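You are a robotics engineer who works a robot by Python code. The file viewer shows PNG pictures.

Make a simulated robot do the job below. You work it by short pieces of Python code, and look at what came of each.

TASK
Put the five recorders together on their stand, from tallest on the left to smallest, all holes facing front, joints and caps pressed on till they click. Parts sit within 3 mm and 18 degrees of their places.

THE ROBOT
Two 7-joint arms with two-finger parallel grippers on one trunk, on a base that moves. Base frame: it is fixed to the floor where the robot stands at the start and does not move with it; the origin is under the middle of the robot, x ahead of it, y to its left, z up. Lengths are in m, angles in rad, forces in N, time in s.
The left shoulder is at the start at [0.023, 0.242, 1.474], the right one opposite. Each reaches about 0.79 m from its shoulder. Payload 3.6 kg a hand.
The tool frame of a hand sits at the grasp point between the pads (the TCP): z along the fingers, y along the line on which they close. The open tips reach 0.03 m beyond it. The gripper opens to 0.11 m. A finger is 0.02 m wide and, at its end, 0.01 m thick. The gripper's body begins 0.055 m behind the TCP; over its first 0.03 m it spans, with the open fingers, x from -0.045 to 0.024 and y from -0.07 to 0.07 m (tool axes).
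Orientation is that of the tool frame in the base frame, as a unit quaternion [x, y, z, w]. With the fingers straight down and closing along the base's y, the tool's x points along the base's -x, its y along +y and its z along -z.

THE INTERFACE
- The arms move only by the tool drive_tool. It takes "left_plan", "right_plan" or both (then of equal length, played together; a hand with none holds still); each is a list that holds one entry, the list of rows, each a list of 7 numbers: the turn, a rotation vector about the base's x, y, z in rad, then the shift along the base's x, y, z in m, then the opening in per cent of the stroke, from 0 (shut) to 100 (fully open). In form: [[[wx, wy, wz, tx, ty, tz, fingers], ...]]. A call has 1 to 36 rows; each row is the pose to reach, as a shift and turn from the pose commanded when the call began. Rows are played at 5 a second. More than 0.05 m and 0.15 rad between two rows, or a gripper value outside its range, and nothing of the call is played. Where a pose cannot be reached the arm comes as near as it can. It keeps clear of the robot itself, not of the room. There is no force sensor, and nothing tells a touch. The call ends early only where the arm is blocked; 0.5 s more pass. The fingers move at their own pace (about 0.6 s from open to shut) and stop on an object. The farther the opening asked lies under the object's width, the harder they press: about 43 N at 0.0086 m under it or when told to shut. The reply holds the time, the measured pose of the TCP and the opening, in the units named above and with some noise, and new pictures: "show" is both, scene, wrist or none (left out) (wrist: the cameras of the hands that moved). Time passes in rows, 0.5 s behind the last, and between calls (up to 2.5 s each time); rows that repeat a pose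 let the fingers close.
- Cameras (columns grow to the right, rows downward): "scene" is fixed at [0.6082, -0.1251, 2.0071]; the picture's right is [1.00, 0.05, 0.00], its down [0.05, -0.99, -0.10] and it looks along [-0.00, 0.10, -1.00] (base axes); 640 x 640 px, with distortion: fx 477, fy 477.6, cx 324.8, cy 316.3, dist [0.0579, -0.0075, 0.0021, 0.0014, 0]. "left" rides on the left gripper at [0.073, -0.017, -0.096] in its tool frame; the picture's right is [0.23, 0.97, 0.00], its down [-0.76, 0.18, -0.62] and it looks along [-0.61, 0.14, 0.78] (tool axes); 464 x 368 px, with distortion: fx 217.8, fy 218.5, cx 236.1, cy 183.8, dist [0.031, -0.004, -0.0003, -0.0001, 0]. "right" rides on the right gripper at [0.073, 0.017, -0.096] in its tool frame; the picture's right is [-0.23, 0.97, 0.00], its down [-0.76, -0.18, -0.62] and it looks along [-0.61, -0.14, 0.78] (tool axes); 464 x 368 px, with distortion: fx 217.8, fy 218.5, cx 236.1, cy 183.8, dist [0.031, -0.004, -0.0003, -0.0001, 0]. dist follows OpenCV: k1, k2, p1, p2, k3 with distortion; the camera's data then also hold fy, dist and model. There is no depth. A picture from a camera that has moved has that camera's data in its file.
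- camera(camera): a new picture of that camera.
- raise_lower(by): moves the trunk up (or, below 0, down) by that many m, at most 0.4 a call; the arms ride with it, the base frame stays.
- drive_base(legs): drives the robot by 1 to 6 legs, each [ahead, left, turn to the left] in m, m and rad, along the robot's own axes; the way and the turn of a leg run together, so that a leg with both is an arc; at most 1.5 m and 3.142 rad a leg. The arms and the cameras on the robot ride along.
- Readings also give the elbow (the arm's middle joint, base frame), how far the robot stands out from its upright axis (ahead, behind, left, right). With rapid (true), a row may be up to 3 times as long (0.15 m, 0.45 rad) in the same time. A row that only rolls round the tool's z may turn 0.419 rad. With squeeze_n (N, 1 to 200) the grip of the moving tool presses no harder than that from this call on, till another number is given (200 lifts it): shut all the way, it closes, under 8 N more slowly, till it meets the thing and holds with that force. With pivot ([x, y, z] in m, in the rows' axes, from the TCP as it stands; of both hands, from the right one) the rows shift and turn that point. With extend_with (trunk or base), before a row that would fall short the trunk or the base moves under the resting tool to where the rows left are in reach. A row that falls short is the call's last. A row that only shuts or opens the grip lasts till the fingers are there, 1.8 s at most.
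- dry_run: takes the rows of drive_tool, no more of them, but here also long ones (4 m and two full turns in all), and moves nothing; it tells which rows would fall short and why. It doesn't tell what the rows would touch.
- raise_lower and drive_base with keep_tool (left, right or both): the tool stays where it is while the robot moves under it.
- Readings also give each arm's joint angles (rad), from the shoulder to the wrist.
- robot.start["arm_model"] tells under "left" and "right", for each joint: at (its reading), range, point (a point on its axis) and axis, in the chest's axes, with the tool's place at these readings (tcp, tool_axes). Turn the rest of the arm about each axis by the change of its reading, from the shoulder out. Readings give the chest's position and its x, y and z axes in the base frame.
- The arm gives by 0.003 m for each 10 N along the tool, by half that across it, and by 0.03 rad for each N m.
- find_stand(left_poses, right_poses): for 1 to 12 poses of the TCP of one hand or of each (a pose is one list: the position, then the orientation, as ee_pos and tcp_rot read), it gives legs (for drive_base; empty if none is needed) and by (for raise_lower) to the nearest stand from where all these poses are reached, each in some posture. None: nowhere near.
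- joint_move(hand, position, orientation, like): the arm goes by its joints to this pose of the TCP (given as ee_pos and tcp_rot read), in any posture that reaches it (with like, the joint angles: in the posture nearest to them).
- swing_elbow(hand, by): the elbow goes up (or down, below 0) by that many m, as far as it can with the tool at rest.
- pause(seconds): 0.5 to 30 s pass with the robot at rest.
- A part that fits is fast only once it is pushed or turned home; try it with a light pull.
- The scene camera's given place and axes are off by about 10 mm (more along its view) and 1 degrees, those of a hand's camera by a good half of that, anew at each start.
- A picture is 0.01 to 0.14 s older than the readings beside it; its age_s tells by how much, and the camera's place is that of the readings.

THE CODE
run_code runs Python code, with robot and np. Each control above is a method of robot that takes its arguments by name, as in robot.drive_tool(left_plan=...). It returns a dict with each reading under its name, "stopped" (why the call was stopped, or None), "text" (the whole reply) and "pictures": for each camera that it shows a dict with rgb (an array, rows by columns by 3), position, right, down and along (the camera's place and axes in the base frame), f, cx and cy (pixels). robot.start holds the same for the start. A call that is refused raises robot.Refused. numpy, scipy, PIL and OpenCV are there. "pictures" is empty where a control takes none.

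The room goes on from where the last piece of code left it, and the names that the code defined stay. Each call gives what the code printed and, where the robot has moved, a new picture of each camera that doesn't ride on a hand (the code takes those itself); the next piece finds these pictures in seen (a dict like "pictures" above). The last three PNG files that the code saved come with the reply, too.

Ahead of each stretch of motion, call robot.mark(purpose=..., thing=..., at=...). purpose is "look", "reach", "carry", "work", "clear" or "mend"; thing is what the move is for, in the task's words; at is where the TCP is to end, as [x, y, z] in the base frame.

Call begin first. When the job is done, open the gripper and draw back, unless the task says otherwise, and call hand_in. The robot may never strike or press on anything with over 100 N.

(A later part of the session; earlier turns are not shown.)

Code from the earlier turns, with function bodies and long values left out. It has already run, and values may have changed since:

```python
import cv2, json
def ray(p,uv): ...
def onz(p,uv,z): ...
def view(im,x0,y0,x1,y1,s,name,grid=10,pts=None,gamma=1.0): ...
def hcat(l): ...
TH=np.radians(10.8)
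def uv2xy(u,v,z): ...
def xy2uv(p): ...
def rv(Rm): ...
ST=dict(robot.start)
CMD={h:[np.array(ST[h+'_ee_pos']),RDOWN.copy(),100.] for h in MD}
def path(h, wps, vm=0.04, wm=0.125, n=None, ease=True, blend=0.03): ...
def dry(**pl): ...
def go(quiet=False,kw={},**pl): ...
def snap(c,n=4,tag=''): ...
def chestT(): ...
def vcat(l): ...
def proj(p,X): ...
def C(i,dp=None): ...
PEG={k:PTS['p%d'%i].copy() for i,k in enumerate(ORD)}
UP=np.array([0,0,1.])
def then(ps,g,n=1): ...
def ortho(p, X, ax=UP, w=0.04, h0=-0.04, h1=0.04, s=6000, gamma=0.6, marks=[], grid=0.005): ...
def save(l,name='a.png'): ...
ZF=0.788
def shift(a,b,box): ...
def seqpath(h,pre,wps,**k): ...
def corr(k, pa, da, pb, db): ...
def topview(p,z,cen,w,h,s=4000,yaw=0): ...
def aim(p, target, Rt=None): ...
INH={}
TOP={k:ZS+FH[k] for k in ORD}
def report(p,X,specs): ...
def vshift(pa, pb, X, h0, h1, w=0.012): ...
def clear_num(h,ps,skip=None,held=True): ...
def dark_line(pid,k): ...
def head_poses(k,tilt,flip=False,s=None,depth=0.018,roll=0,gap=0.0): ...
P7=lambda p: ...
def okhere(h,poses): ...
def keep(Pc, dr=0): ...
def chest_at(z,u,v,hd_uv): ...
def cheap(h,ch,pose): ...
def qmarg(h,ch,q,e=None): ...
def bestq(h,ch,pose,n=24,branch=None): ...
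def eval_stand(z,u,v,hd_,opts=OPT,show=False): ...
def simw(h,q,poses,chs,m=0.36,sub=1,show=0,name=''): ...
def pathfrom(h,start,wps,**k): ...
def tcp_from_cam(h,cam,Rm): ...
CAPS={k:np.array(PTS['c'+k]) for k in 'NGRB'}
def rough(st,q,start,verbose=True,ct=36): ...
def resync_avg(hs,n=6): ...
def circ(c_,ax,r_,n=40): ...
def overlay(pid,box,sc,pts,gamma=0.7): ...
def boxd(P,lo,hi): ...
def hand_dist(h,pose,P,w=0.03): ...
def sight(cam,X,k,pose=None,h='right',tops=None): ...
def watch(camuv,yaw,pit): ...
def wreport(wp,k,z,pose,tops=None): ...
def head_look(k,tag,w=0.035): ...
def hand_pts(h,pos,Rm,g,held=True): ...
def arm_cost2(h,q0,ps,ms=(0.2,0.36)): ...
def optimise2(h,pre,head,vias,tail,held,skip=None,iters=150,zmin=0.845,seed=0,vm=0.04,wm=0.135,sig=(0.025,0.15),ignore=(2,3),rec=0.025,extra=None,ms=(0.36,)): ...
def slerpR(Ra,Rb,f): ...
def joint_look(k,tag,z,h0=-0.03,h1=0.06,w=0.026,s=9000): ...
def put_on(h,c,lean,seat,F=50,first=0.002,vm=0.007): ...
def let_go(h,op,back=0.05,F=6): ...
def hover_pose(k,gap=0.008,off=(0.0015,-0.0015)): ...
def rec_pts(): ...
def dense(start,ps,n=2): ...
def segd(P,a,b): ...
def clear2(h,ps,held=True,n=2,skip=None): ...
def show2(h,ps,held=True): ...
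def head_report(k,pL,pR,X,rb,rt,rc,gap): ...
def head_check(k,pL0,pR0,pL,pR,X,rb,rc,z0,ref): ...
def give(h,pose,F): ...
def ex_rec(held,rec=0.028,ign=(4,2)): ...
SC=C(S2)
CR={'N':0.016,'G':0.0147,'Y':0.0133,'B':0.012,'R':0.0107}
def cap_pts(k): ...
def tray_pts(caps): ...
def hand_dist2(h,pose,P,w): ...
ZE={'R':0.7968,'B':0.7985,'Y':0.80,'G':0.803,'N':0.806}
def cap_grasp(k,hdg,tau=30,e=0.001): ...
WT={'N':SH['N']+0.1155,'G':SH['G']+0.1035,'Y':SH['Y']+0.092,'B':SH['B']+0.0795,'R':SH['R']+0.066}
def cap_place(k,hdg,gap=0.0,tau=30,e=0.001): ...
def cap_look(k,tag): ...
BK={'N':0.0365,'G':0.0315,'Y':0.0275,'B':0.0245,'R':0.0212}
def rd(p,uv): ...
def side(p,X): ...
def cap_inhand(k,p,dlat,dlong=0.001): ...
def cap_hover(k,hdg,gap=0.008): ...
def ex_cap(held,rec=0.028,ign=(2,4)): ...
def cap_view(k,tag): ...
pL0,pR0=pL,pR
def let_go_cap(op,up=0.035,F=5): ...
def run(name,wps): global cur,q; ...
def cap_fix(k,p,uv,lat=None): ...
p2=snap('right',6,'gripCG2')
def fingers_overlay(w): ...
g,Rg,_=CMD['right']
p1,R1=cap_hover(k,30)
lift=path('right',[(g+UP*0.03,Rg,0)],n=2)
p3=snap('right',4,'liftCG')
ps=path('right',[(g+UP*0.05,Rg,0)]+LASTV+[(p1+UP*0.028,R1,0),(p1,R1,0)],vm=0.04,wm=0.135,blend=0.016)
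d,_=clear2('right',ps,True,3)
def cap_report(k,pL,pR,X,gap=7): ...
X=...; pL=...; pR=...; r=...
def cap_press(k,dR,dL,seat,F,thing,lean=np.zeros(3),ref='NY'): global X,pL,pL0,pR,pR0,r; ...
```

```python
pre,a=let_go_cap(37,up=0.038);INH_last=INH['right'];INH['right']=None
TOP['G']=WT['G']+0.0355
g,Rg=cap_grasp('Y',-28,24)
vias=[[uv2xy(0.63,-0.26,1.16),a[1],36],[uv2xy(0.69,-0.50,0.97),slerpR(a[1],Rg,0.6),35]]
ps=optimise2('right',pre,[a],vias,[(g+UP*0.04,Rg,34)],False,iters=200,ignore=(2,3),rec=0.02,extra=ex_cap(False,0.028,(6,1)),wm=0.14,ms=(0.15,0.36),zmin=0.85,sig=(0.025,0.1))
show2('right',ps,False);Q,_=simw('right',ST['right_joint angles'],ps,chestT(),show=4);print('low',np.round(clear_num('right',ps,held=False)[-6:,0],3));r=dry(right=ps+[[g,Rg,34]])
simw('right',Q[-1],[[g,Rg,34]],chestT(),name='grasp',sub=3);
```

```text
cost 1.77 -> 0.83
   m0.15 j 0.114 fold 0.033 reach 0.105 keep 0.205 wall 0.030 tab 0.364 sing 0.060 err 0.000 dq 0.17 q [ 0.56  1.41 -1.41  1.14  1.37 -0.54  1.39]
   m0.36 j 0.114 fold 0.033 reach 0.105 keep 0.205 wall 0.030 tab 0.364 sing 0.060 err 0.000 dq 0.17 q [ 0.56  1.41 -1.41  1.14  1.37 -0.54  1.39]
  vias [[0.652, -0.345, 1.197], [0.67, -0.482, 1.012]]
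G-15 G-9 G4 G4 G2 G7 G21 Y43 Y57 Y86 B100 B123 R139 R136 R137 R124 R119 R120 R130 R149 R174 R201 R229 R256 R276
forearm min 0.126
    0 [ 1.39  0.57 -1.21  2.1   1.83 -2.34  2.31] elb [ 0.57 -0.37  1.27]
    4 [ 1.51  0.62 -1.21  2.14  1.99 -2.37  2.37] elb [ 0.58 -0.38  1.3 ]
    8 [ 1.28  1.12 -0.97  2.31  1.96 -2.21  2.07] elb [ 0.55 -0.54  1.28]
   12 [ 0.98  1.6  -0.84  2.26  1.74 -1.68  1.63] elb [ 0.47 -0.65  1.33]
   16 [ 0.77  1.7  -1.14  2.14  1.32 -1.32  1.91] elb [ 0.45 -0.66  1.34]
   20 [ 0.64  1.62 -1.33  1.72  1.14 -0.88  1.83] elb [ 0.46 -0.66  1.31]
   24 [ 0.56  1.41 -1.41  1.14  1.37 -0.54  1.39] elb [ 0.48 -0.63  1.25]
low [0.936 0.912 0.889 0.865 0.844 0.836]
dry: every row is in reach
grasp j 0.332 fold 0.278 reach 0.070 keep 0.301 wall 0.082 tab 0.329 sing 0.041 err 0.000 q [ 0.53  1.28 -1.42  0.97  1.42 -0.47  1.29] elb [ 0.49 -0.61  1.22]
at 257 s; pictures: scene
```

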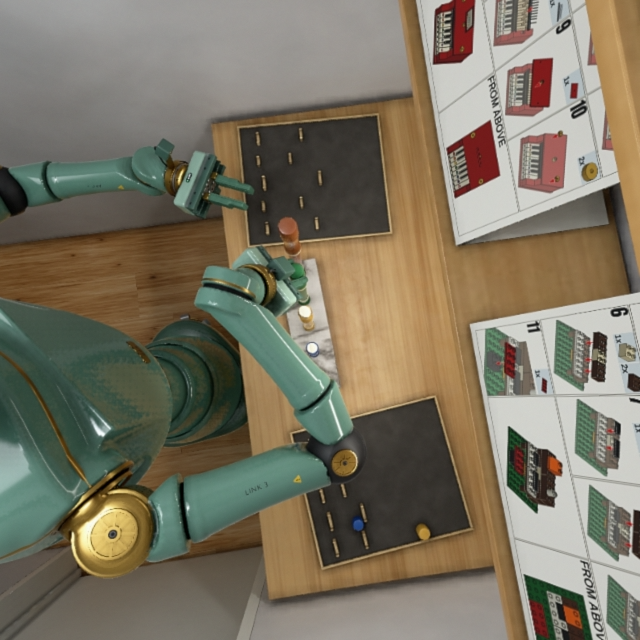

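```python
a[0]=a[0]+UP*0.014
ps=seqpath('right',pre,[a]+LASTV+[(g+UP*0.04,Rg,34)],vm=0.04,wm=0.14,blend=0.014)
show2('right',ps,False);Q,mm=simw('right',ST['right_joint angles'],ps,chestT(),name='R');r=dry(right=ps);d,_=clear2('right',ps,False,3)
if 'every row is in reach' in r['text'] and d[2:].min()>0.0035 and mm['wall']>0.02:
    robot.mark(purpose='clear',thing='green cap',at=a[0].tolist())
    r=go(right=ps[:2])
    robot.mark(purpose='reach',thing='yellow cap',at=g.tolist())
    r=go(right=ps[3:])
    pR=cap_look('Y','preCY');pL=snap('left',6,'afterCG');X=np.r_[PEG['G'][:2],WT['G']]
    report(pL,X,[('body',-50,-30,12.3),('bulge',-11,-3,14.8),('cap',18,28,14.4)])
    save([view(pL['rgb'],200,0,464,300,2.2,None,grid=40,gamma=0.7),ortho(C(pL),X,w=0.025,h0=-0.03,h1=0.05,s=8000,gamma=0.7)],'b.png')
```

```text
G-15 G-9 G4 G4 G7 G17 G19 G43 Y55 Y74 B95 B110 B133 R137 R136 R133 R122 R119 R121 R132 R152 R177 R204 R231 R257 R276
forearm min 0.126
R j 0.110 fold 0.034 reach 0.105 keep 0.205 wall 0.030 tab 0.364 sing 0.060 err 0.000 q [ 0.56  1.41 -1.4   1.14  1.37 -0.54  1.39] elb [ 0.48 -0.63  1.25]
dry: every row is in reach
right pos [0.5345 0.0318 1.1827] err mm [-0.1  1.2 -1.3] rot err [-0.003 -0.001  0.004] w 0.0405 
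   q [1.4, 0.564, -1.216, 2.1, 1.841, -2.335, 2.309] elbow uv [ 0.571 -0.366  1.267]
t 257.3 base [0.1371, -0.2252, 0.828] chest [0.1482, -0.2087, 1.3198]
right pos [ 0.8529 -0.5028  0.8677] err mm [-1.4 -1.9  0.3] rot err [ 0.003 -0.003  0.005] w 0.0383 
   q [0.538, 1.422, -1.389, 1.161, 1.356, -0.522, 1.395] elbow uv [ 0.481 -0.635  1.252]
t 262.4 base [0.1371, -0.2252, 0.828] chest [0.1487, -0.2086, 1.3199]
pic 163 [-1.2316 -1.9657  0.124 ]
pic 164 body:[0.64, 12.38] bulge:[0.57, 14.75] cap:[0.66, 14.59]
at 262 s; pictures: scene, a.png, b.png
```

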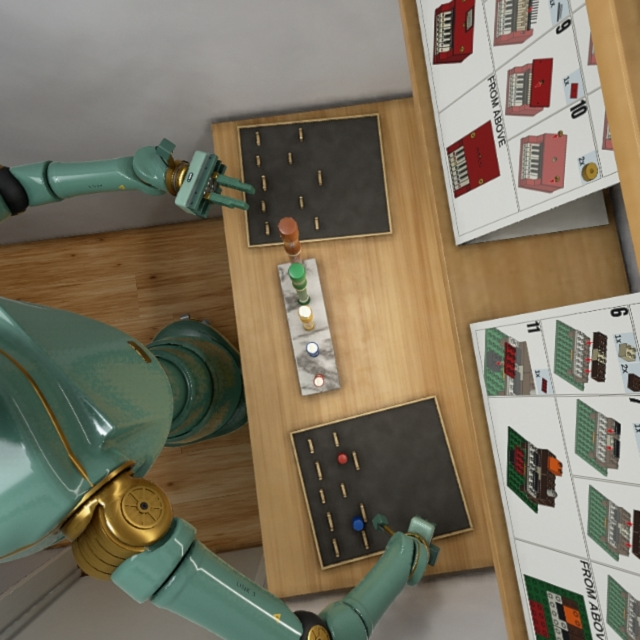

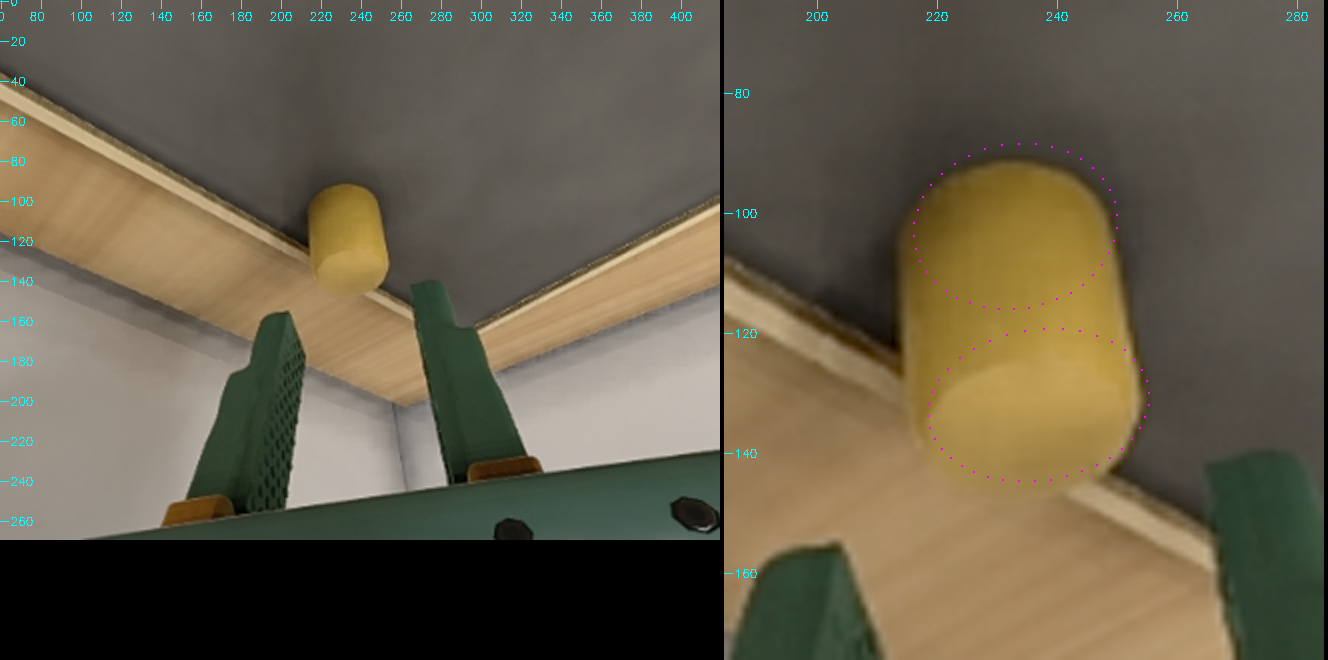

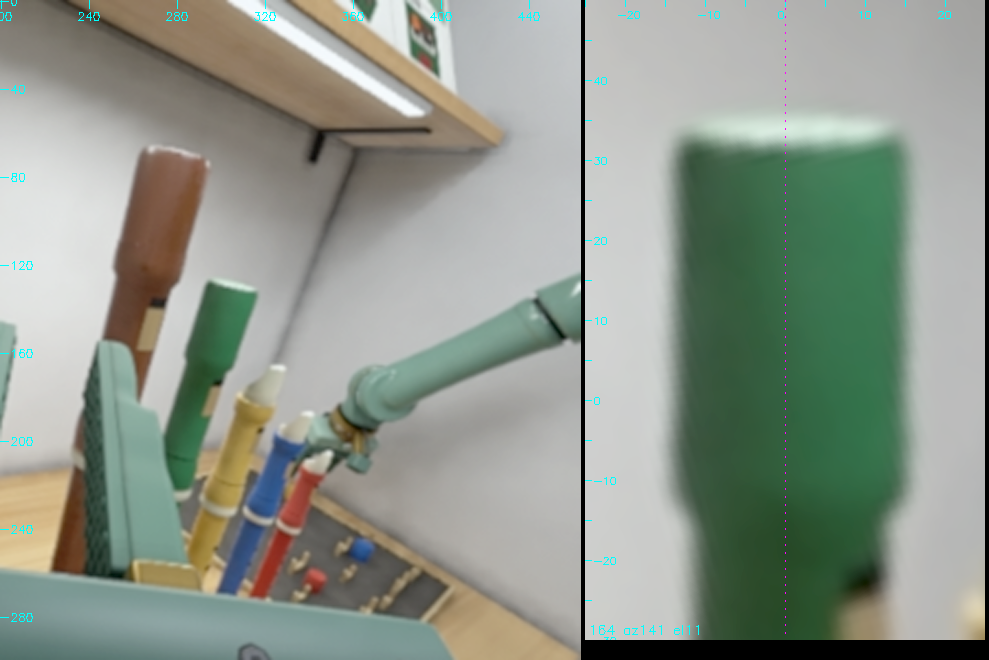

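```python
cap_fix('Y',pR,(235.3,135.8))
g,Rg=cap_grasp('Y',-28,24);tp,tR=aim(pR,g,Rg);print(tp-CMD['right'][0],np.degrees(rv(tR@CMD['right'][1].T)))
P,T=tray_pts('BR');d=np.minimum(hand_dist2('right',(g,Rg),P,0.038),hand_dist2('right',(g,Rg),P,0.027));print(d.min(),T[d.argmin()])
ps=then(path('right',[(tp,tR,34)],vm=0.02),0,1);r=dry(right=ps)
if 'every row is in reach' in r['text'] and d.min()>0.003:
    robot.mark(purpose='reach',thing='yellow cap',at=tp.tolist())
    r=go(right=ps)
    pR=cap_look('Y','gripCY');report(pR,np.r_[CAPS['Y'][:2],ZF],[('low',2,8,13.5)])
```

```text
shift [ 2.1719 -2.4912  0.    ]
[(np.float64(0.35), np.float64(14.26)), (np.float64(-1.35), np.float64(12.68))]
[ 0.0036  0.0002 -0.0402] [-0.206   0.185  -0.5105]
0.006011334794803902 rim
dry: every row is in reach
right pos [ 0.8569 -0.5011  0.8262] err mm [-1.  -0.4 -1. ] rot err [-0.003 -0.005  0.008] w 0.0265 
   q [0.517, 1.279, -1.388, 0.969, 1.403, -0.48, 1.302] elbow uv [ 0.487 -0.613  1.216]
t 264.2 base [0.1371, -0.2252, 0.828] chest [0.1487, -0.2087, 1.3199]
pic 165 [-0.6867 -0.2982  0.1555]
pic 165 low:[0.67, 11.8]
at 264 s; pictures: scene, a.png
```

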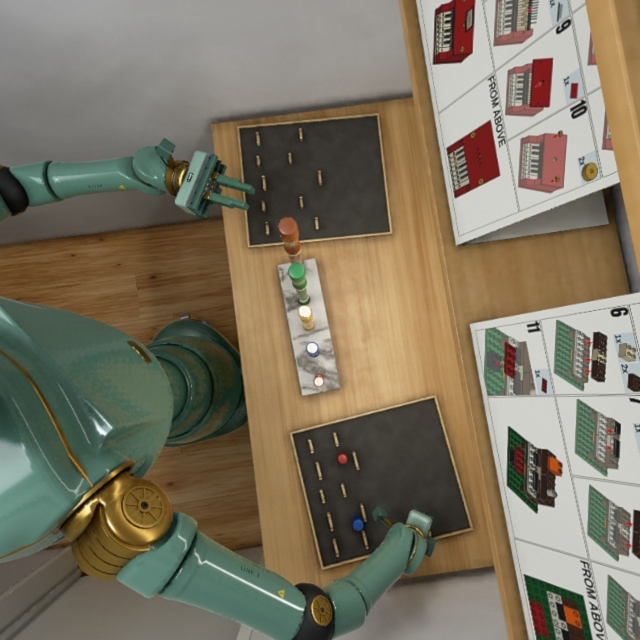

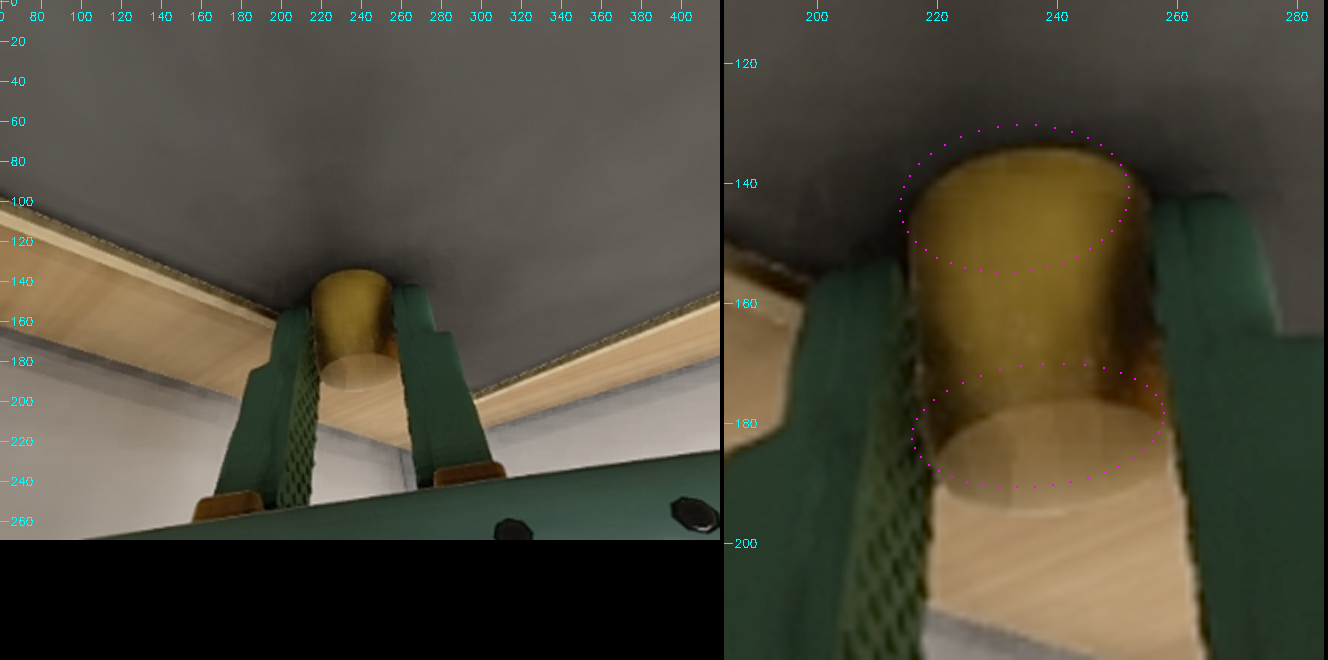

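```python
cap_inhand('Y',pR,-1.6,0.0038)
def plan_cap(k,hq,vias,iters=200):
    g,Rg,_=CMD['right'];p1,R1=cap_hover(k,hq);print(xy2uv(p1),np.degrees(rv(R1@Rg.T)))
    vs=[[uv2xy(*v_[:3]),slerpR(Rg,R1,v_[3]),0] for v_ in vias]
    ps=optimise2('right',[],[(g+UP*0.045,Rg,0)],vs,[(p1+UP*0.028,R1,0),(p1,R1,0)],True,iters=iters,ignore=(2,3),rec=0.015,extra=lambda ps:ex_cap(True,0.028,(2,4))(ps)+100*max(0,0.018-clear2('right',ps[-5:-1],True,2)[0][1:].min()),ms=(0.15,0.36),sig=(0.025,0.08))
    for x in ps:x[2]=0
    show2('right',ps);Q,_=simw('right',ST['right_joint angles'],ps,chestT(),show=4);r=dry(right=ps)
    print('hands',min(hand_dist('right',x,hand_pts('left',*CMD['left'],held=False)[0]).min() for x in ps),np.round([xy2uv(x[0]) for x in ps[:3]],4))
    return ps,p1,R1
ps,p1,R1=plan_cap('Y',20,[(0.68,-0.5,0.98,0.5),(0.63,-0.3,1.16,0.95)])
```

```text
{'A': array([0.003 , 0.0001, 0.0427]), 'ax': array([-0.4087, -0.0048, -0.9127]), 'holes': array([ 0.9125,  0.0172, -0.4087]), 'L': np.float64(0.029999999999999916)}
[ 0.5347 -0.1346  1.1762] [ 0.0078 -0.2464 49.4995]
cost 0.75 -> 0.74
   m0.15 j 0.088 fold 0.026 reach 0.084 keep 0.206 wall 0.033 tab 0.342 sing 0.055 err 0.000 dq 0.19 q [ 1.39  0.72 -1.19  2.22  2.06 -2.44  2.54]
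   m0.36 j 0.088 fold 0.026 reach 0.084 keep 0.206 wall 0.033 tab 0.342 sing 0.055 err 0.000 dq 0.19 q [ 1.39  0.72 -1.19  2.22  2.06 -2.44  2.54]
  vias [[0.712, -0.52, 0.974], [0.606, -0.269, 1.139]]
R283 R276 R254 R232 R213 R194 R170 R143 R120 R98 R85 R79 R65 B61 B40 B37 Y20 Y18 Y21 Y7
forearm min 0.148
    0 [ 0.53  1.34 -1.38  1.04  1.4  -0.52  1.34] elb [ 0.49 -0.62  1.23]
    4 [ 0.64  1.62 -1.31  1.67  1.2  -0.77  1.48] elb [ 0.47 -0.66  1.31]
    8 [ 0.76  1.65 -1.14  2.1   1.27 -1.21  1.65] elb [ 0.46 -0.66  1.33]
   12 [ 0.95  1.36 -0.97  2.32  1.6  -1.88  1.98] elb [ 0.51 -0.61  1.28]
   16 [ 1.35  0.89 -1.13  2.28  2.06 -2.41  2.47] elb [ 0.57 -0.47  1.27]
   19 [ 1.39  0.72 -1.19  2.22  2.06 -2.44  2.54] elb [ 0.58 -0.41  1.27]
dry: every row is in reach
hands 0.1720201453974095 [[ 0.7489 -0.6526  0.8448]
 [ 0.7464 -0.6439  0.8774]
 [ 0.7383 -0.6147  0.9013]]
at 264 s; pictures: scene
```

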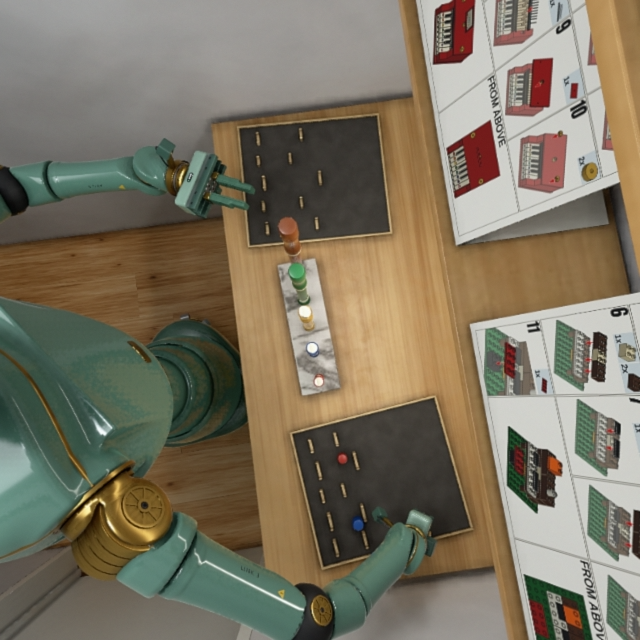

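```python
robot.mark(purpose='carry',thing='yellow cap',at=p1.tolist())
r=go(right=ps)
pL,pR,X=cap_view('Y','overCY');cap_report('Y',pL,pR,X,gap=8)
```

```text
right pos [ 0.5497 -0.0292  1.1746] err mm [-0.7  2.8 -1.6] rot err [ 0.005 -0.004  0.002] w 0.0265 
   q [1.436, 0.735, -1.265, 2.218, 1.997, -2.342, 2.494] elbow uv [ 0.576 -0.416  1.286]
t 268.7 base [0.1371, -0.2252, 0.828] chest [0.1483, -0.2087, 1.322]
pics L 166 R 167 err [-0.9452  2.45   -1.656 ]
pic 166 bulge:[0.68, 12.9] body:[0.81, 10.94] cap:[2.2, 12.94]
pic 167 bulge:[-0.65, 14.15] beak:[-0.61, 11.1] cap:[0.07, 11.96]
at 269 s; pictures: scene, a.png
```

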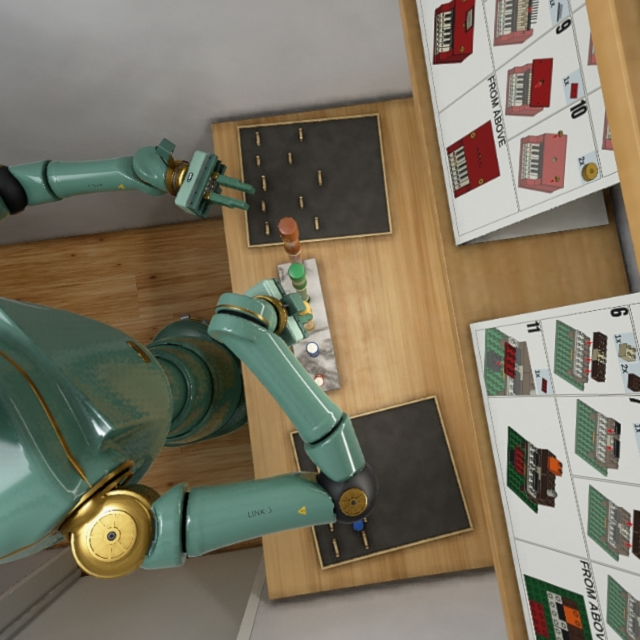

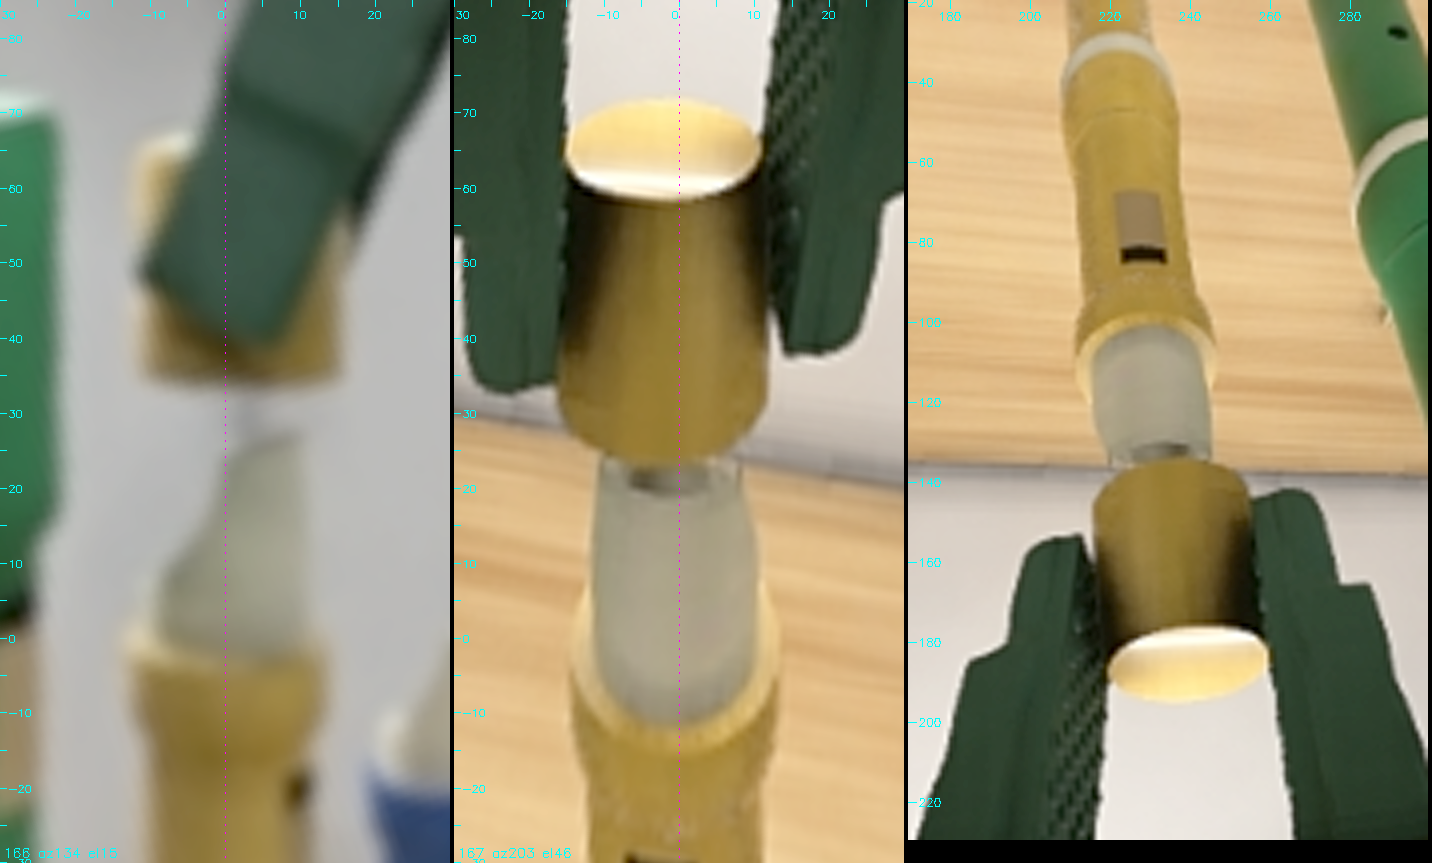

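```python
cap_press('Y',1.45,-1.25,0.0358,38,'yellow cap',ref='NG')
```

```text
[ 2.3209 -0.6008  0.    ]
9 [  0.3638   0.2201 -10.4478] [-0.0088  0.0144 -0.    ]
right pos [ 0.5524 -0.0303  1.1379] err mm [-0.7  2.1  7.9] rot err [ 0.013 -0.016  0.002] w 0.0265 
   q [1.316, 0.744, -1.248, 2.217, 1.864, -2.307, 2.438] elbow uv [ 0.571 -0.422  1.252]
t 270.7 base [0.1371, -0.2252, 0.828] chest [0.147, -0.2092, 1.3191]
pics L 168 R 169 err [-0.6607  1.0165  8.8315]
camera shift [(-0.89, 0.32), (-0.86, 0.31)] own (-0.61, -0.19)
at 271 s; pictures: scene, a.png
```

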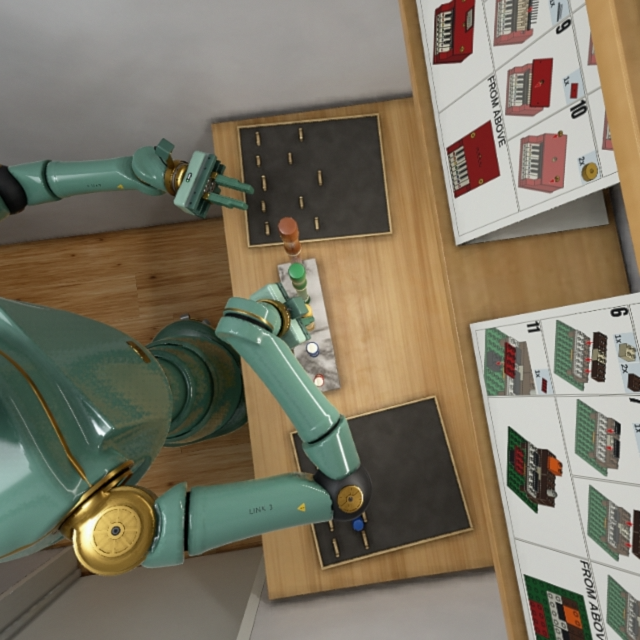

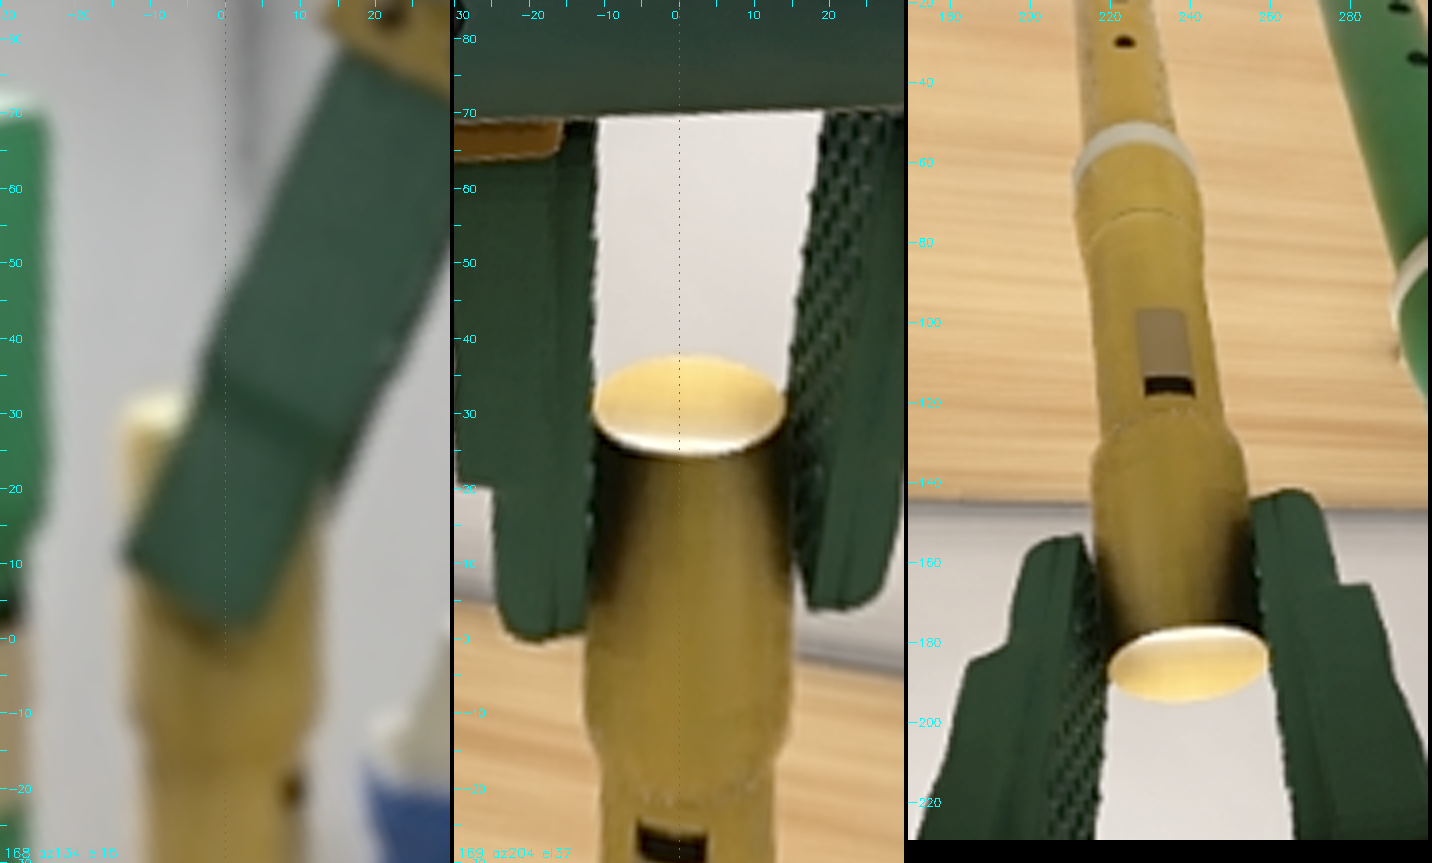

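```python
cb=CAPS['B'];ims=[]
for pid in (108,110,139,141,154,111):
    uv=proj(C(pid),cb-UP*0.008)[0].astype(int);x0,y0=max(0,uv[0]-45),max(0,uv[1]-35)
    pp=[np.linspace(uv2xy(u*1e-3,v*1e-3,0.806),uv2xy(u*1e-3,v*1e-3,0.812),3) for u,v in ((620.7,-614.5),(614,-641.5))]
    im=overlay(pid,(x0,y0,x0+90,y0+70),5,cap_pts('B')+pp,gamma=0.6);cv2.putText(im,str(pid),(380,340),0,0.6,(0,255,255),1);ims.append(im)
save(vcat([hcat(ims[:3]),hcat(ims[3:])]))
save(cv2.resize(topview(SC,0.806,cb,0.05,0.05,s=6000,yaw=TH),None,fx=1,fy=1),'b.png')
```

```text
at 271 s; pictures: a.png, b.png
```

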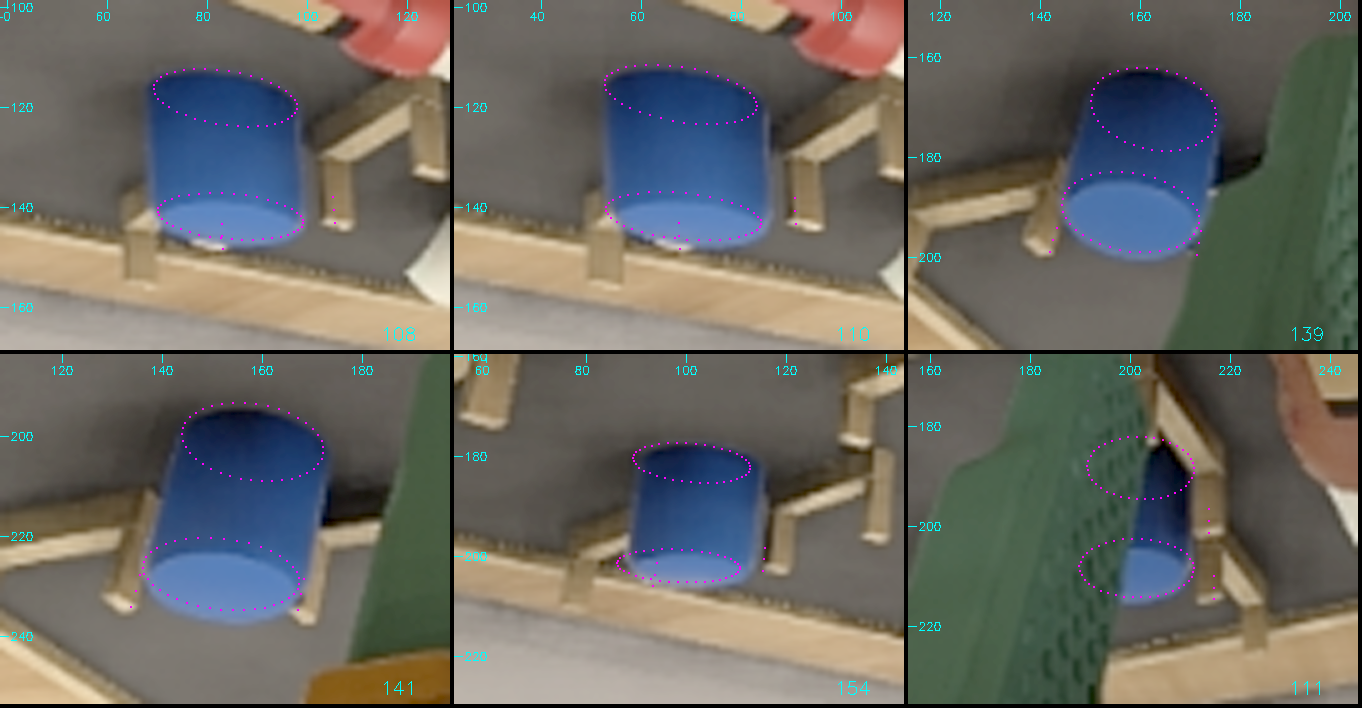

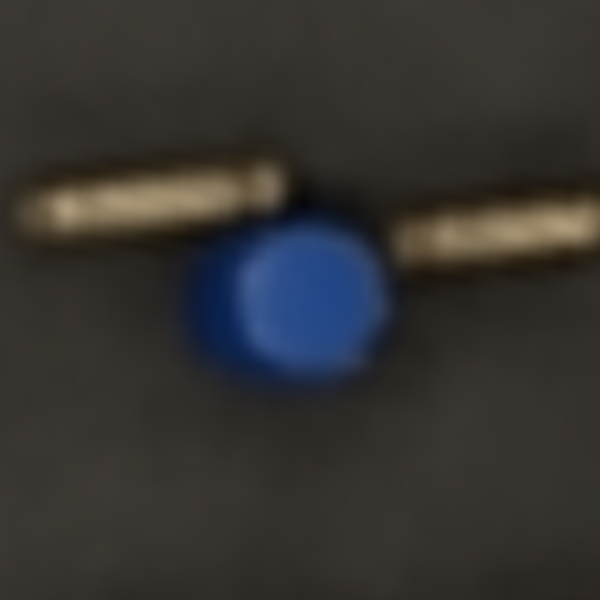

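```python
pre,a=let_go_cap(33,up=0.052);INH_last=INH['right'];INH['right']=None
TOP['Y']=WT['Y']+0.0315;ZE['B']=0.8005;ZE['R']=0.797
g,Rg=cap_grasp('B',-12,13,-0.002)
vias=[[uv2xy(0.62,-0.30,1.13),slerpR(a[1],Rg,0.3),32],[uv2xy(0.62,-0.52,0.97),slerpR(a[1],Rg,0.7),30]]
ps=optimise2('right',pre,[a],vias,[(g+UP*0.04,Rg,30)],False,iters=220,ignore=(2,3),rec=0.02,extra=ex_cap(False,0.028,(7,1)),wm=0.14,ms=(0.15,0.36),zmin=0.85,sig=(0.025,0.1))
show2('right',ps,False);Q,_=simw('right',ST['right_joint angles'],ps,chestT(),show=4);print('low',np.round(clear_num('right',ps,held=False)[-6:,0],3));r=dry(right=ps+[[g,Rg,30]])
simw('right',Q[-1],[[g,Rg,30]],chestT(),name='grasp',sub=3);
```

```text
cost 1.32 -> 0.64
   m0.15 j 0.113 fold 0.039 reach 0.220 keep 0.178 wall 0.025 tab 0.363 sing 0.023 err 0.000 dq 0.19 q [ 0.53  1.67 -1.64  1.72  0.96 -0.39  1.63]
   m0.36 j 0.113 fold 0.039 reach 0.220 keep 0.178 wall 0.025 tab 0.363 sing 0.023 err 0.000 dq 0.19 q [ 0.53  1.67 -1.64  1.72  0.96 -0.39  1.63]
  vias [[0.625, -0.27, 1.167], [0.592, -0.519, 0.926]]
Y-14 Y-9 Y2 Y2 Y4 Y12 Y14 Y42 B59 B73 R67 R63 R67 R76 R82 R101 R127 R154 R182 R214 R244 R266
forearm min 0.119
    0 [ 1.32  0.75 -1.25  2.22  1.87 -2.31  2.44] elb [ 0.57 -0.42  1.25]
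    4 [ 1.48  0.76 -1.26  2.23  2.07 -2.36  2.51] elb [ 0.58 -0.42  1.29]
    8 [ 1.3   1.16 -1.1   2.2   2.01 -2.24  2.26] elb [ 0.55 -0.55  1.28]
   12 [ 0.89  1.56 -1.1   2.3   1.55 -1.59  1.94] elb [ 0.48 -0.65  1.31]
   16 [ 0.68  1.73 -1.4   2.14  1.12 -0.93  1.79] elb [ 0.45 -0.67  1.34]
   20 [ 0.54  1.68 -1.62  1.77  0.95 -0.44  1.65] elb [ 0.45 -0.67  1.32]
   21 [ 0.53  1.67 -1.64  1.72  0.96 -0.39  1.63] elb [ 0.45 -0.67  1.32]
low [0.927 0.901 0.88  0.861 0.845 0.838]
dry: every row is in reach
grasp j 0.245 fold 0.273 reach 0.195 keep 0.336 wall 0.039 tab 0.396 sing 0.010 err 0.000 q [ 0.52  1.55 -1.68  1.6   0.84 -0.34  1.73] elb [ 0.46 -0.66  1.29]
at 271 s; pictures: scene
```

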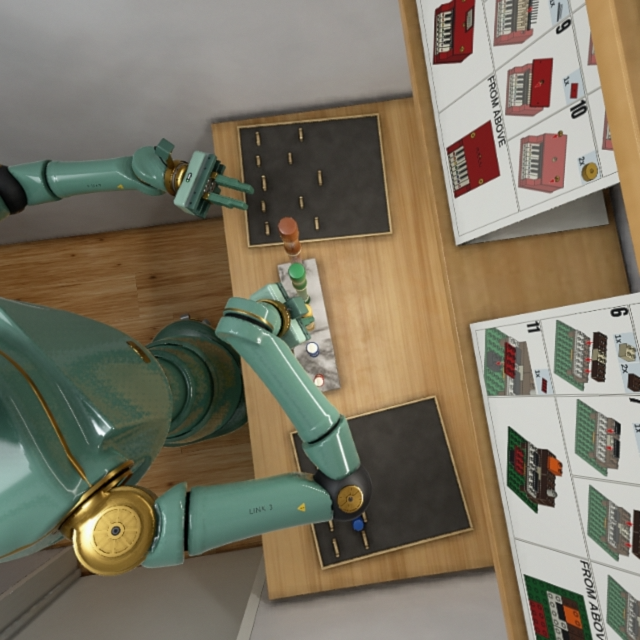

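```python
for pid,uvs in ((164,((358,78),(340,130))),(119,((424,20),(392,75))),(126,((400,10),(372,70)))):
    p=C(pid)
    for uv in uvs:
        d=ray(p,uv)[0];o=xy2uv(p['position']);du=xy2uv(p['position']+d)-o
        print(pid,[np.round(o+du*(U-o[0])/du[0],3).tolist() for U in (0.96,)])
p=C(165);d=ray(p,(264,215))[0];o=xy2uv(p['position']);du=xy2uv(p['position']+d)-o;print('from right cam',np.round(o+du*(0.96-o[0])/du[0],3))
p=C(163);d=ray(p,(258,208))[0];o=xy2uv(p['position']);du=xy2uv(p['position']+d)-o;print('from right cam',np.round(o+du*(0.96-o[0])/du[0],3))
```

```text
164 [[0.96, -0.776, 1.359]]
164 [[0.96, -0.791, 1.148]]
119 [[0.96, -0.781, 1.345]]
119 [[0.96, -0.765, 1.171]]
126 [[0.96, -0.784, 1.298]]
126 [[0.96, -0.788, 1.12]]
from right cam [ 0.96  -0.765  0.764]
from right cam [ 0.96  -0.774  0.787]
at 271 s; pictures: none, as the robot has not moved
```

```python
robot.mark(purpose='clear',thing='yellow cap',at=a[0].tolist())
r=go(right=ps[:2])
robot.mark(purpose='reach',thing='blue cap',at=g.tolist())
r=go(right=ps[3:])
pR=cap_look('B','preCB');pL=snap('left',6,'afterCY');X=np.r_[PEG['Y'][:2],WT['Y']]
report(pL,X,[('body',-45,-28,11),('bulge',-11,-3,13.2),('cap',14,24,13)])
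def grid_top(p,z,cen,w=0.04,s=8000):
    im=np.ascontiguousarray((255*(topview(C(p),z,cen,w,w,s=s,yaw=TH)/255.)**0.6).astype(np.uint8))
    for t in np.arange(-w,w+1e-6,0.01):
        x=int((t+w)*s);cv2.line(im,(x,0),(x,8),(0,255,255),1);cv2.line(im,(0,x),(8,x),(0,255,255),1)
    return im
im=grid_top(pR,0.8125,CAPS['B'])
def draw_top(im,P,cen,w=0.04,s=8000):
    for q in P:
        d=xy2uv(q)-xy2uv(cen);x,y=int((w-d[1])*s),int((w-d[0])*s)
        if 0<=x<im.shape[1]-1 and 0<=y<im.shape[0]-1: im[y:y+2,x:x+2]=(255,0,255)
def finger_foot(g,Rg,w):
    P=[]
    for s_ in (-1,1):
        for z in (0.03,0.018):
            for x in np.linspace(-0.01,0.01,12): P+= [g+Rg@[x,s_*w/2,z],g+Rg@[x,s_*(w/2+0.01),z]]
    return P
draw_top(im,finger_foot(g,Rg,0.033),CAPS['B']);save([im,ortho(C(pL),X,w=0.025,h0=-0.03,h1=0.05,s=8000,gamma=0.7)],'b.png')
```

```text
right pos [ 0.5524 -0.0305  1.1379] err mm [-0.4  2.1 -1.1] rot err [-0.     0.001  0.004] w 0.0365 
   q [1.325, 0.744, -1.255, 2.218, 1.874, -2.307, 2.443] elbow uv [ 0.577 -0.423  1.252]
t 271.4 base [0.1371, -0.2252, 0.828] chest [0.148, -0.209, 1.3182]
right pos [ 0.7003 -0.496   0.8676] err mm [ 0.4  0.1 -2.1] rot err [0.004 0.002 0.007] w 0.0335 
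   q [0.532, 1.67, -1.646, 1.721, 0.942, -0.382, 1.634] elbow uv [ 0.456 -0.667  1.32 ]
t 275.7 base [0.1371, -0.2252, 0.828] chest [0.1485, -0.2091, 1.319]
pic 170 [-0.2695  0.6077 -1.634 ]
pic 171 body:[1.45, 10.52] bulge:[1.1, 12.73] cap:[1.37, 12.65]
at 276 s; pictures: scene, a.png, b.png
```

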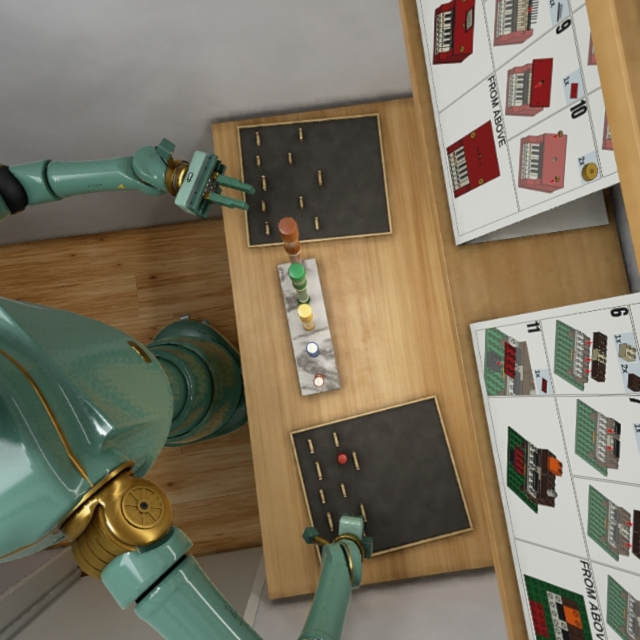

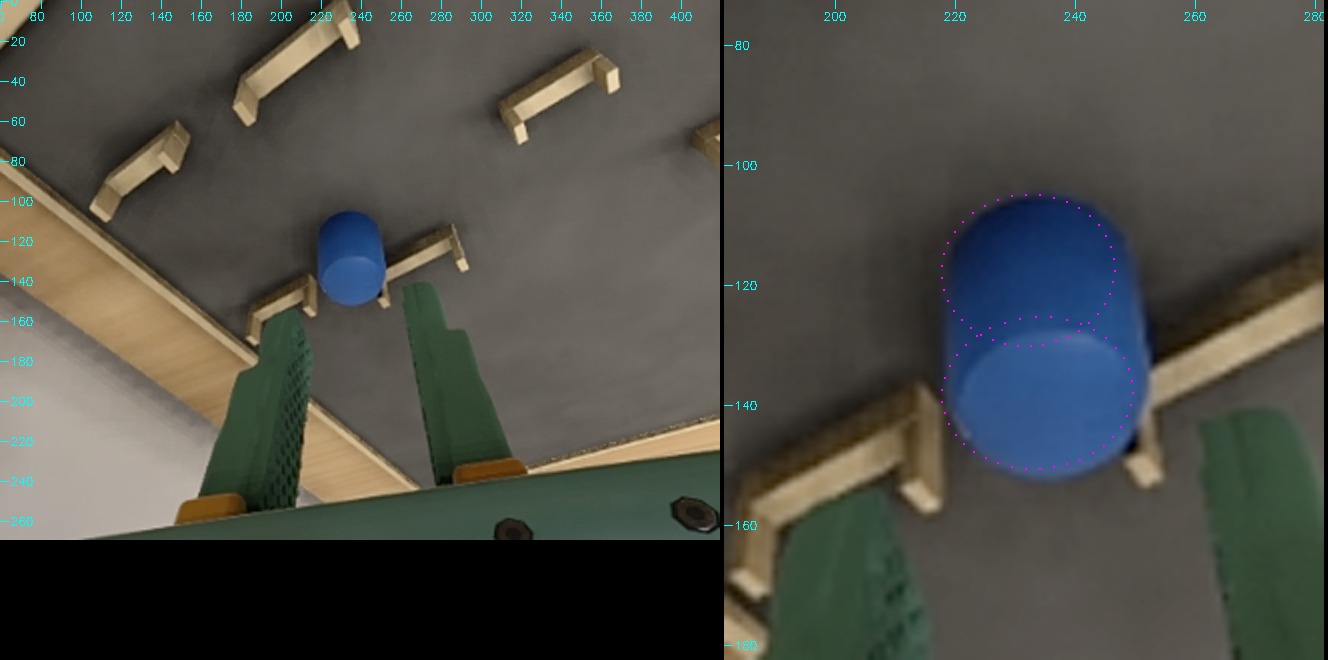

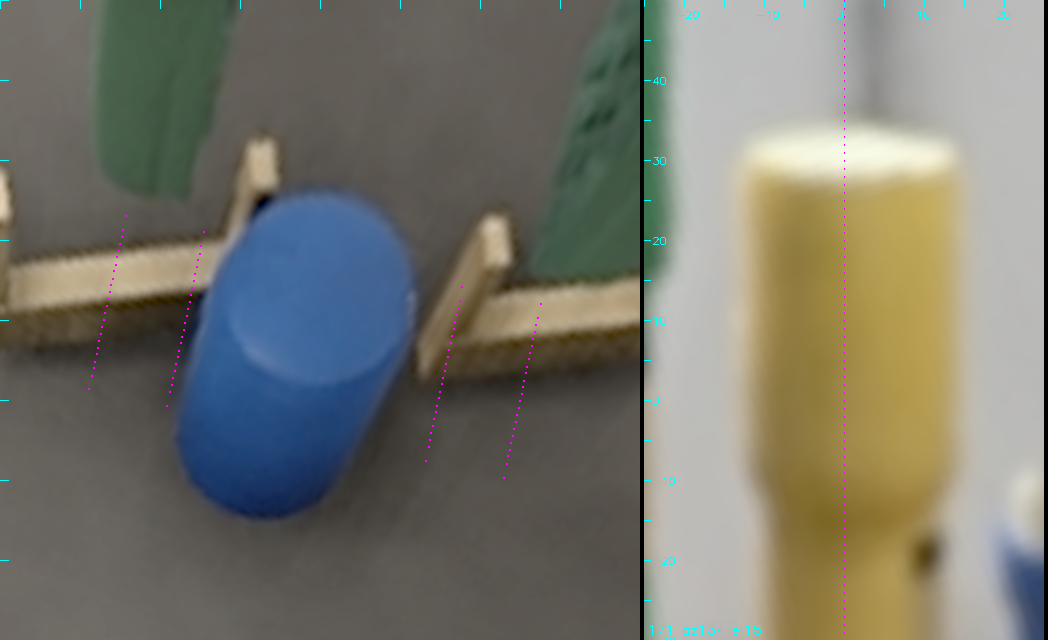

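```python
cap_fix('B',pR,(235.5,139.7))
g,Rg=cap_grasp('B',-16,13,-0.004);tp,tR=aim(pR,g,Rg);print(tp-CMD['right'][0],np.degrees(rv(tR@CMD['right'][1].T)))
post=[np.ravel(onz(C(pR),uv,0.8115)) for uv in ((211.5,153.5),(215.5,151.5),(250,147.5),(253.5,146.5))]
PP=np.array([np.r_[p_[:2],z] for p_ in post for z in (0.80,0.806,0.8115)])
print([round(hand_dist2('right',(g,Rg),PP,w).min()*1e3,1) for w in (0.033,0.029,0.024)])
ps=then(path('right',[(tp,tR,30)],vm=0.018),0,1);r=dry(right=ps)
if 'every row is in reach' in r['text'] and min(hand_dist2('right',(g,Rg),PP,w).min() for w in (0.033,0.024))>0.0025:
    robot.mark(purpose='reach',thing='blue cap',at=tp.tolist())
    r=go(right=ps)
    pR=cap_look('B','gripCB')
```

```text
shift [1.4616 1.1089 0.    ]
[(np.float64(-0.36), np.float64(13.29)), (np.float64(-0.29), np.float64(13.26))]
[-0.0002  0.0007 -0.0389] [-0.2715 -0.0859 -4.4313]
[np.float64(6.0), np.float64(6.0), np.float64(6.0)]
dry: every row is in reach
right pos [ 0.7011 -0.4947  0.8298] err mm [ 1.4  0.7 -1.1] rot err [ 0.004 -0.003  0.001] w 0.0244 
   q [0.52, 1.553, -1.674, 1.613, 0.843, -0.382, 1.824] elbow uv [ 0.463 -0.657  1.286]
t 277.3 base [0.1371, -0.2252, 0.828] chest [0.1485, -0.2091, 1.319]
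pic 172 [ 0.8384  1.4513 -0.4642]
at 277 s; pictures: scene, a.png
```

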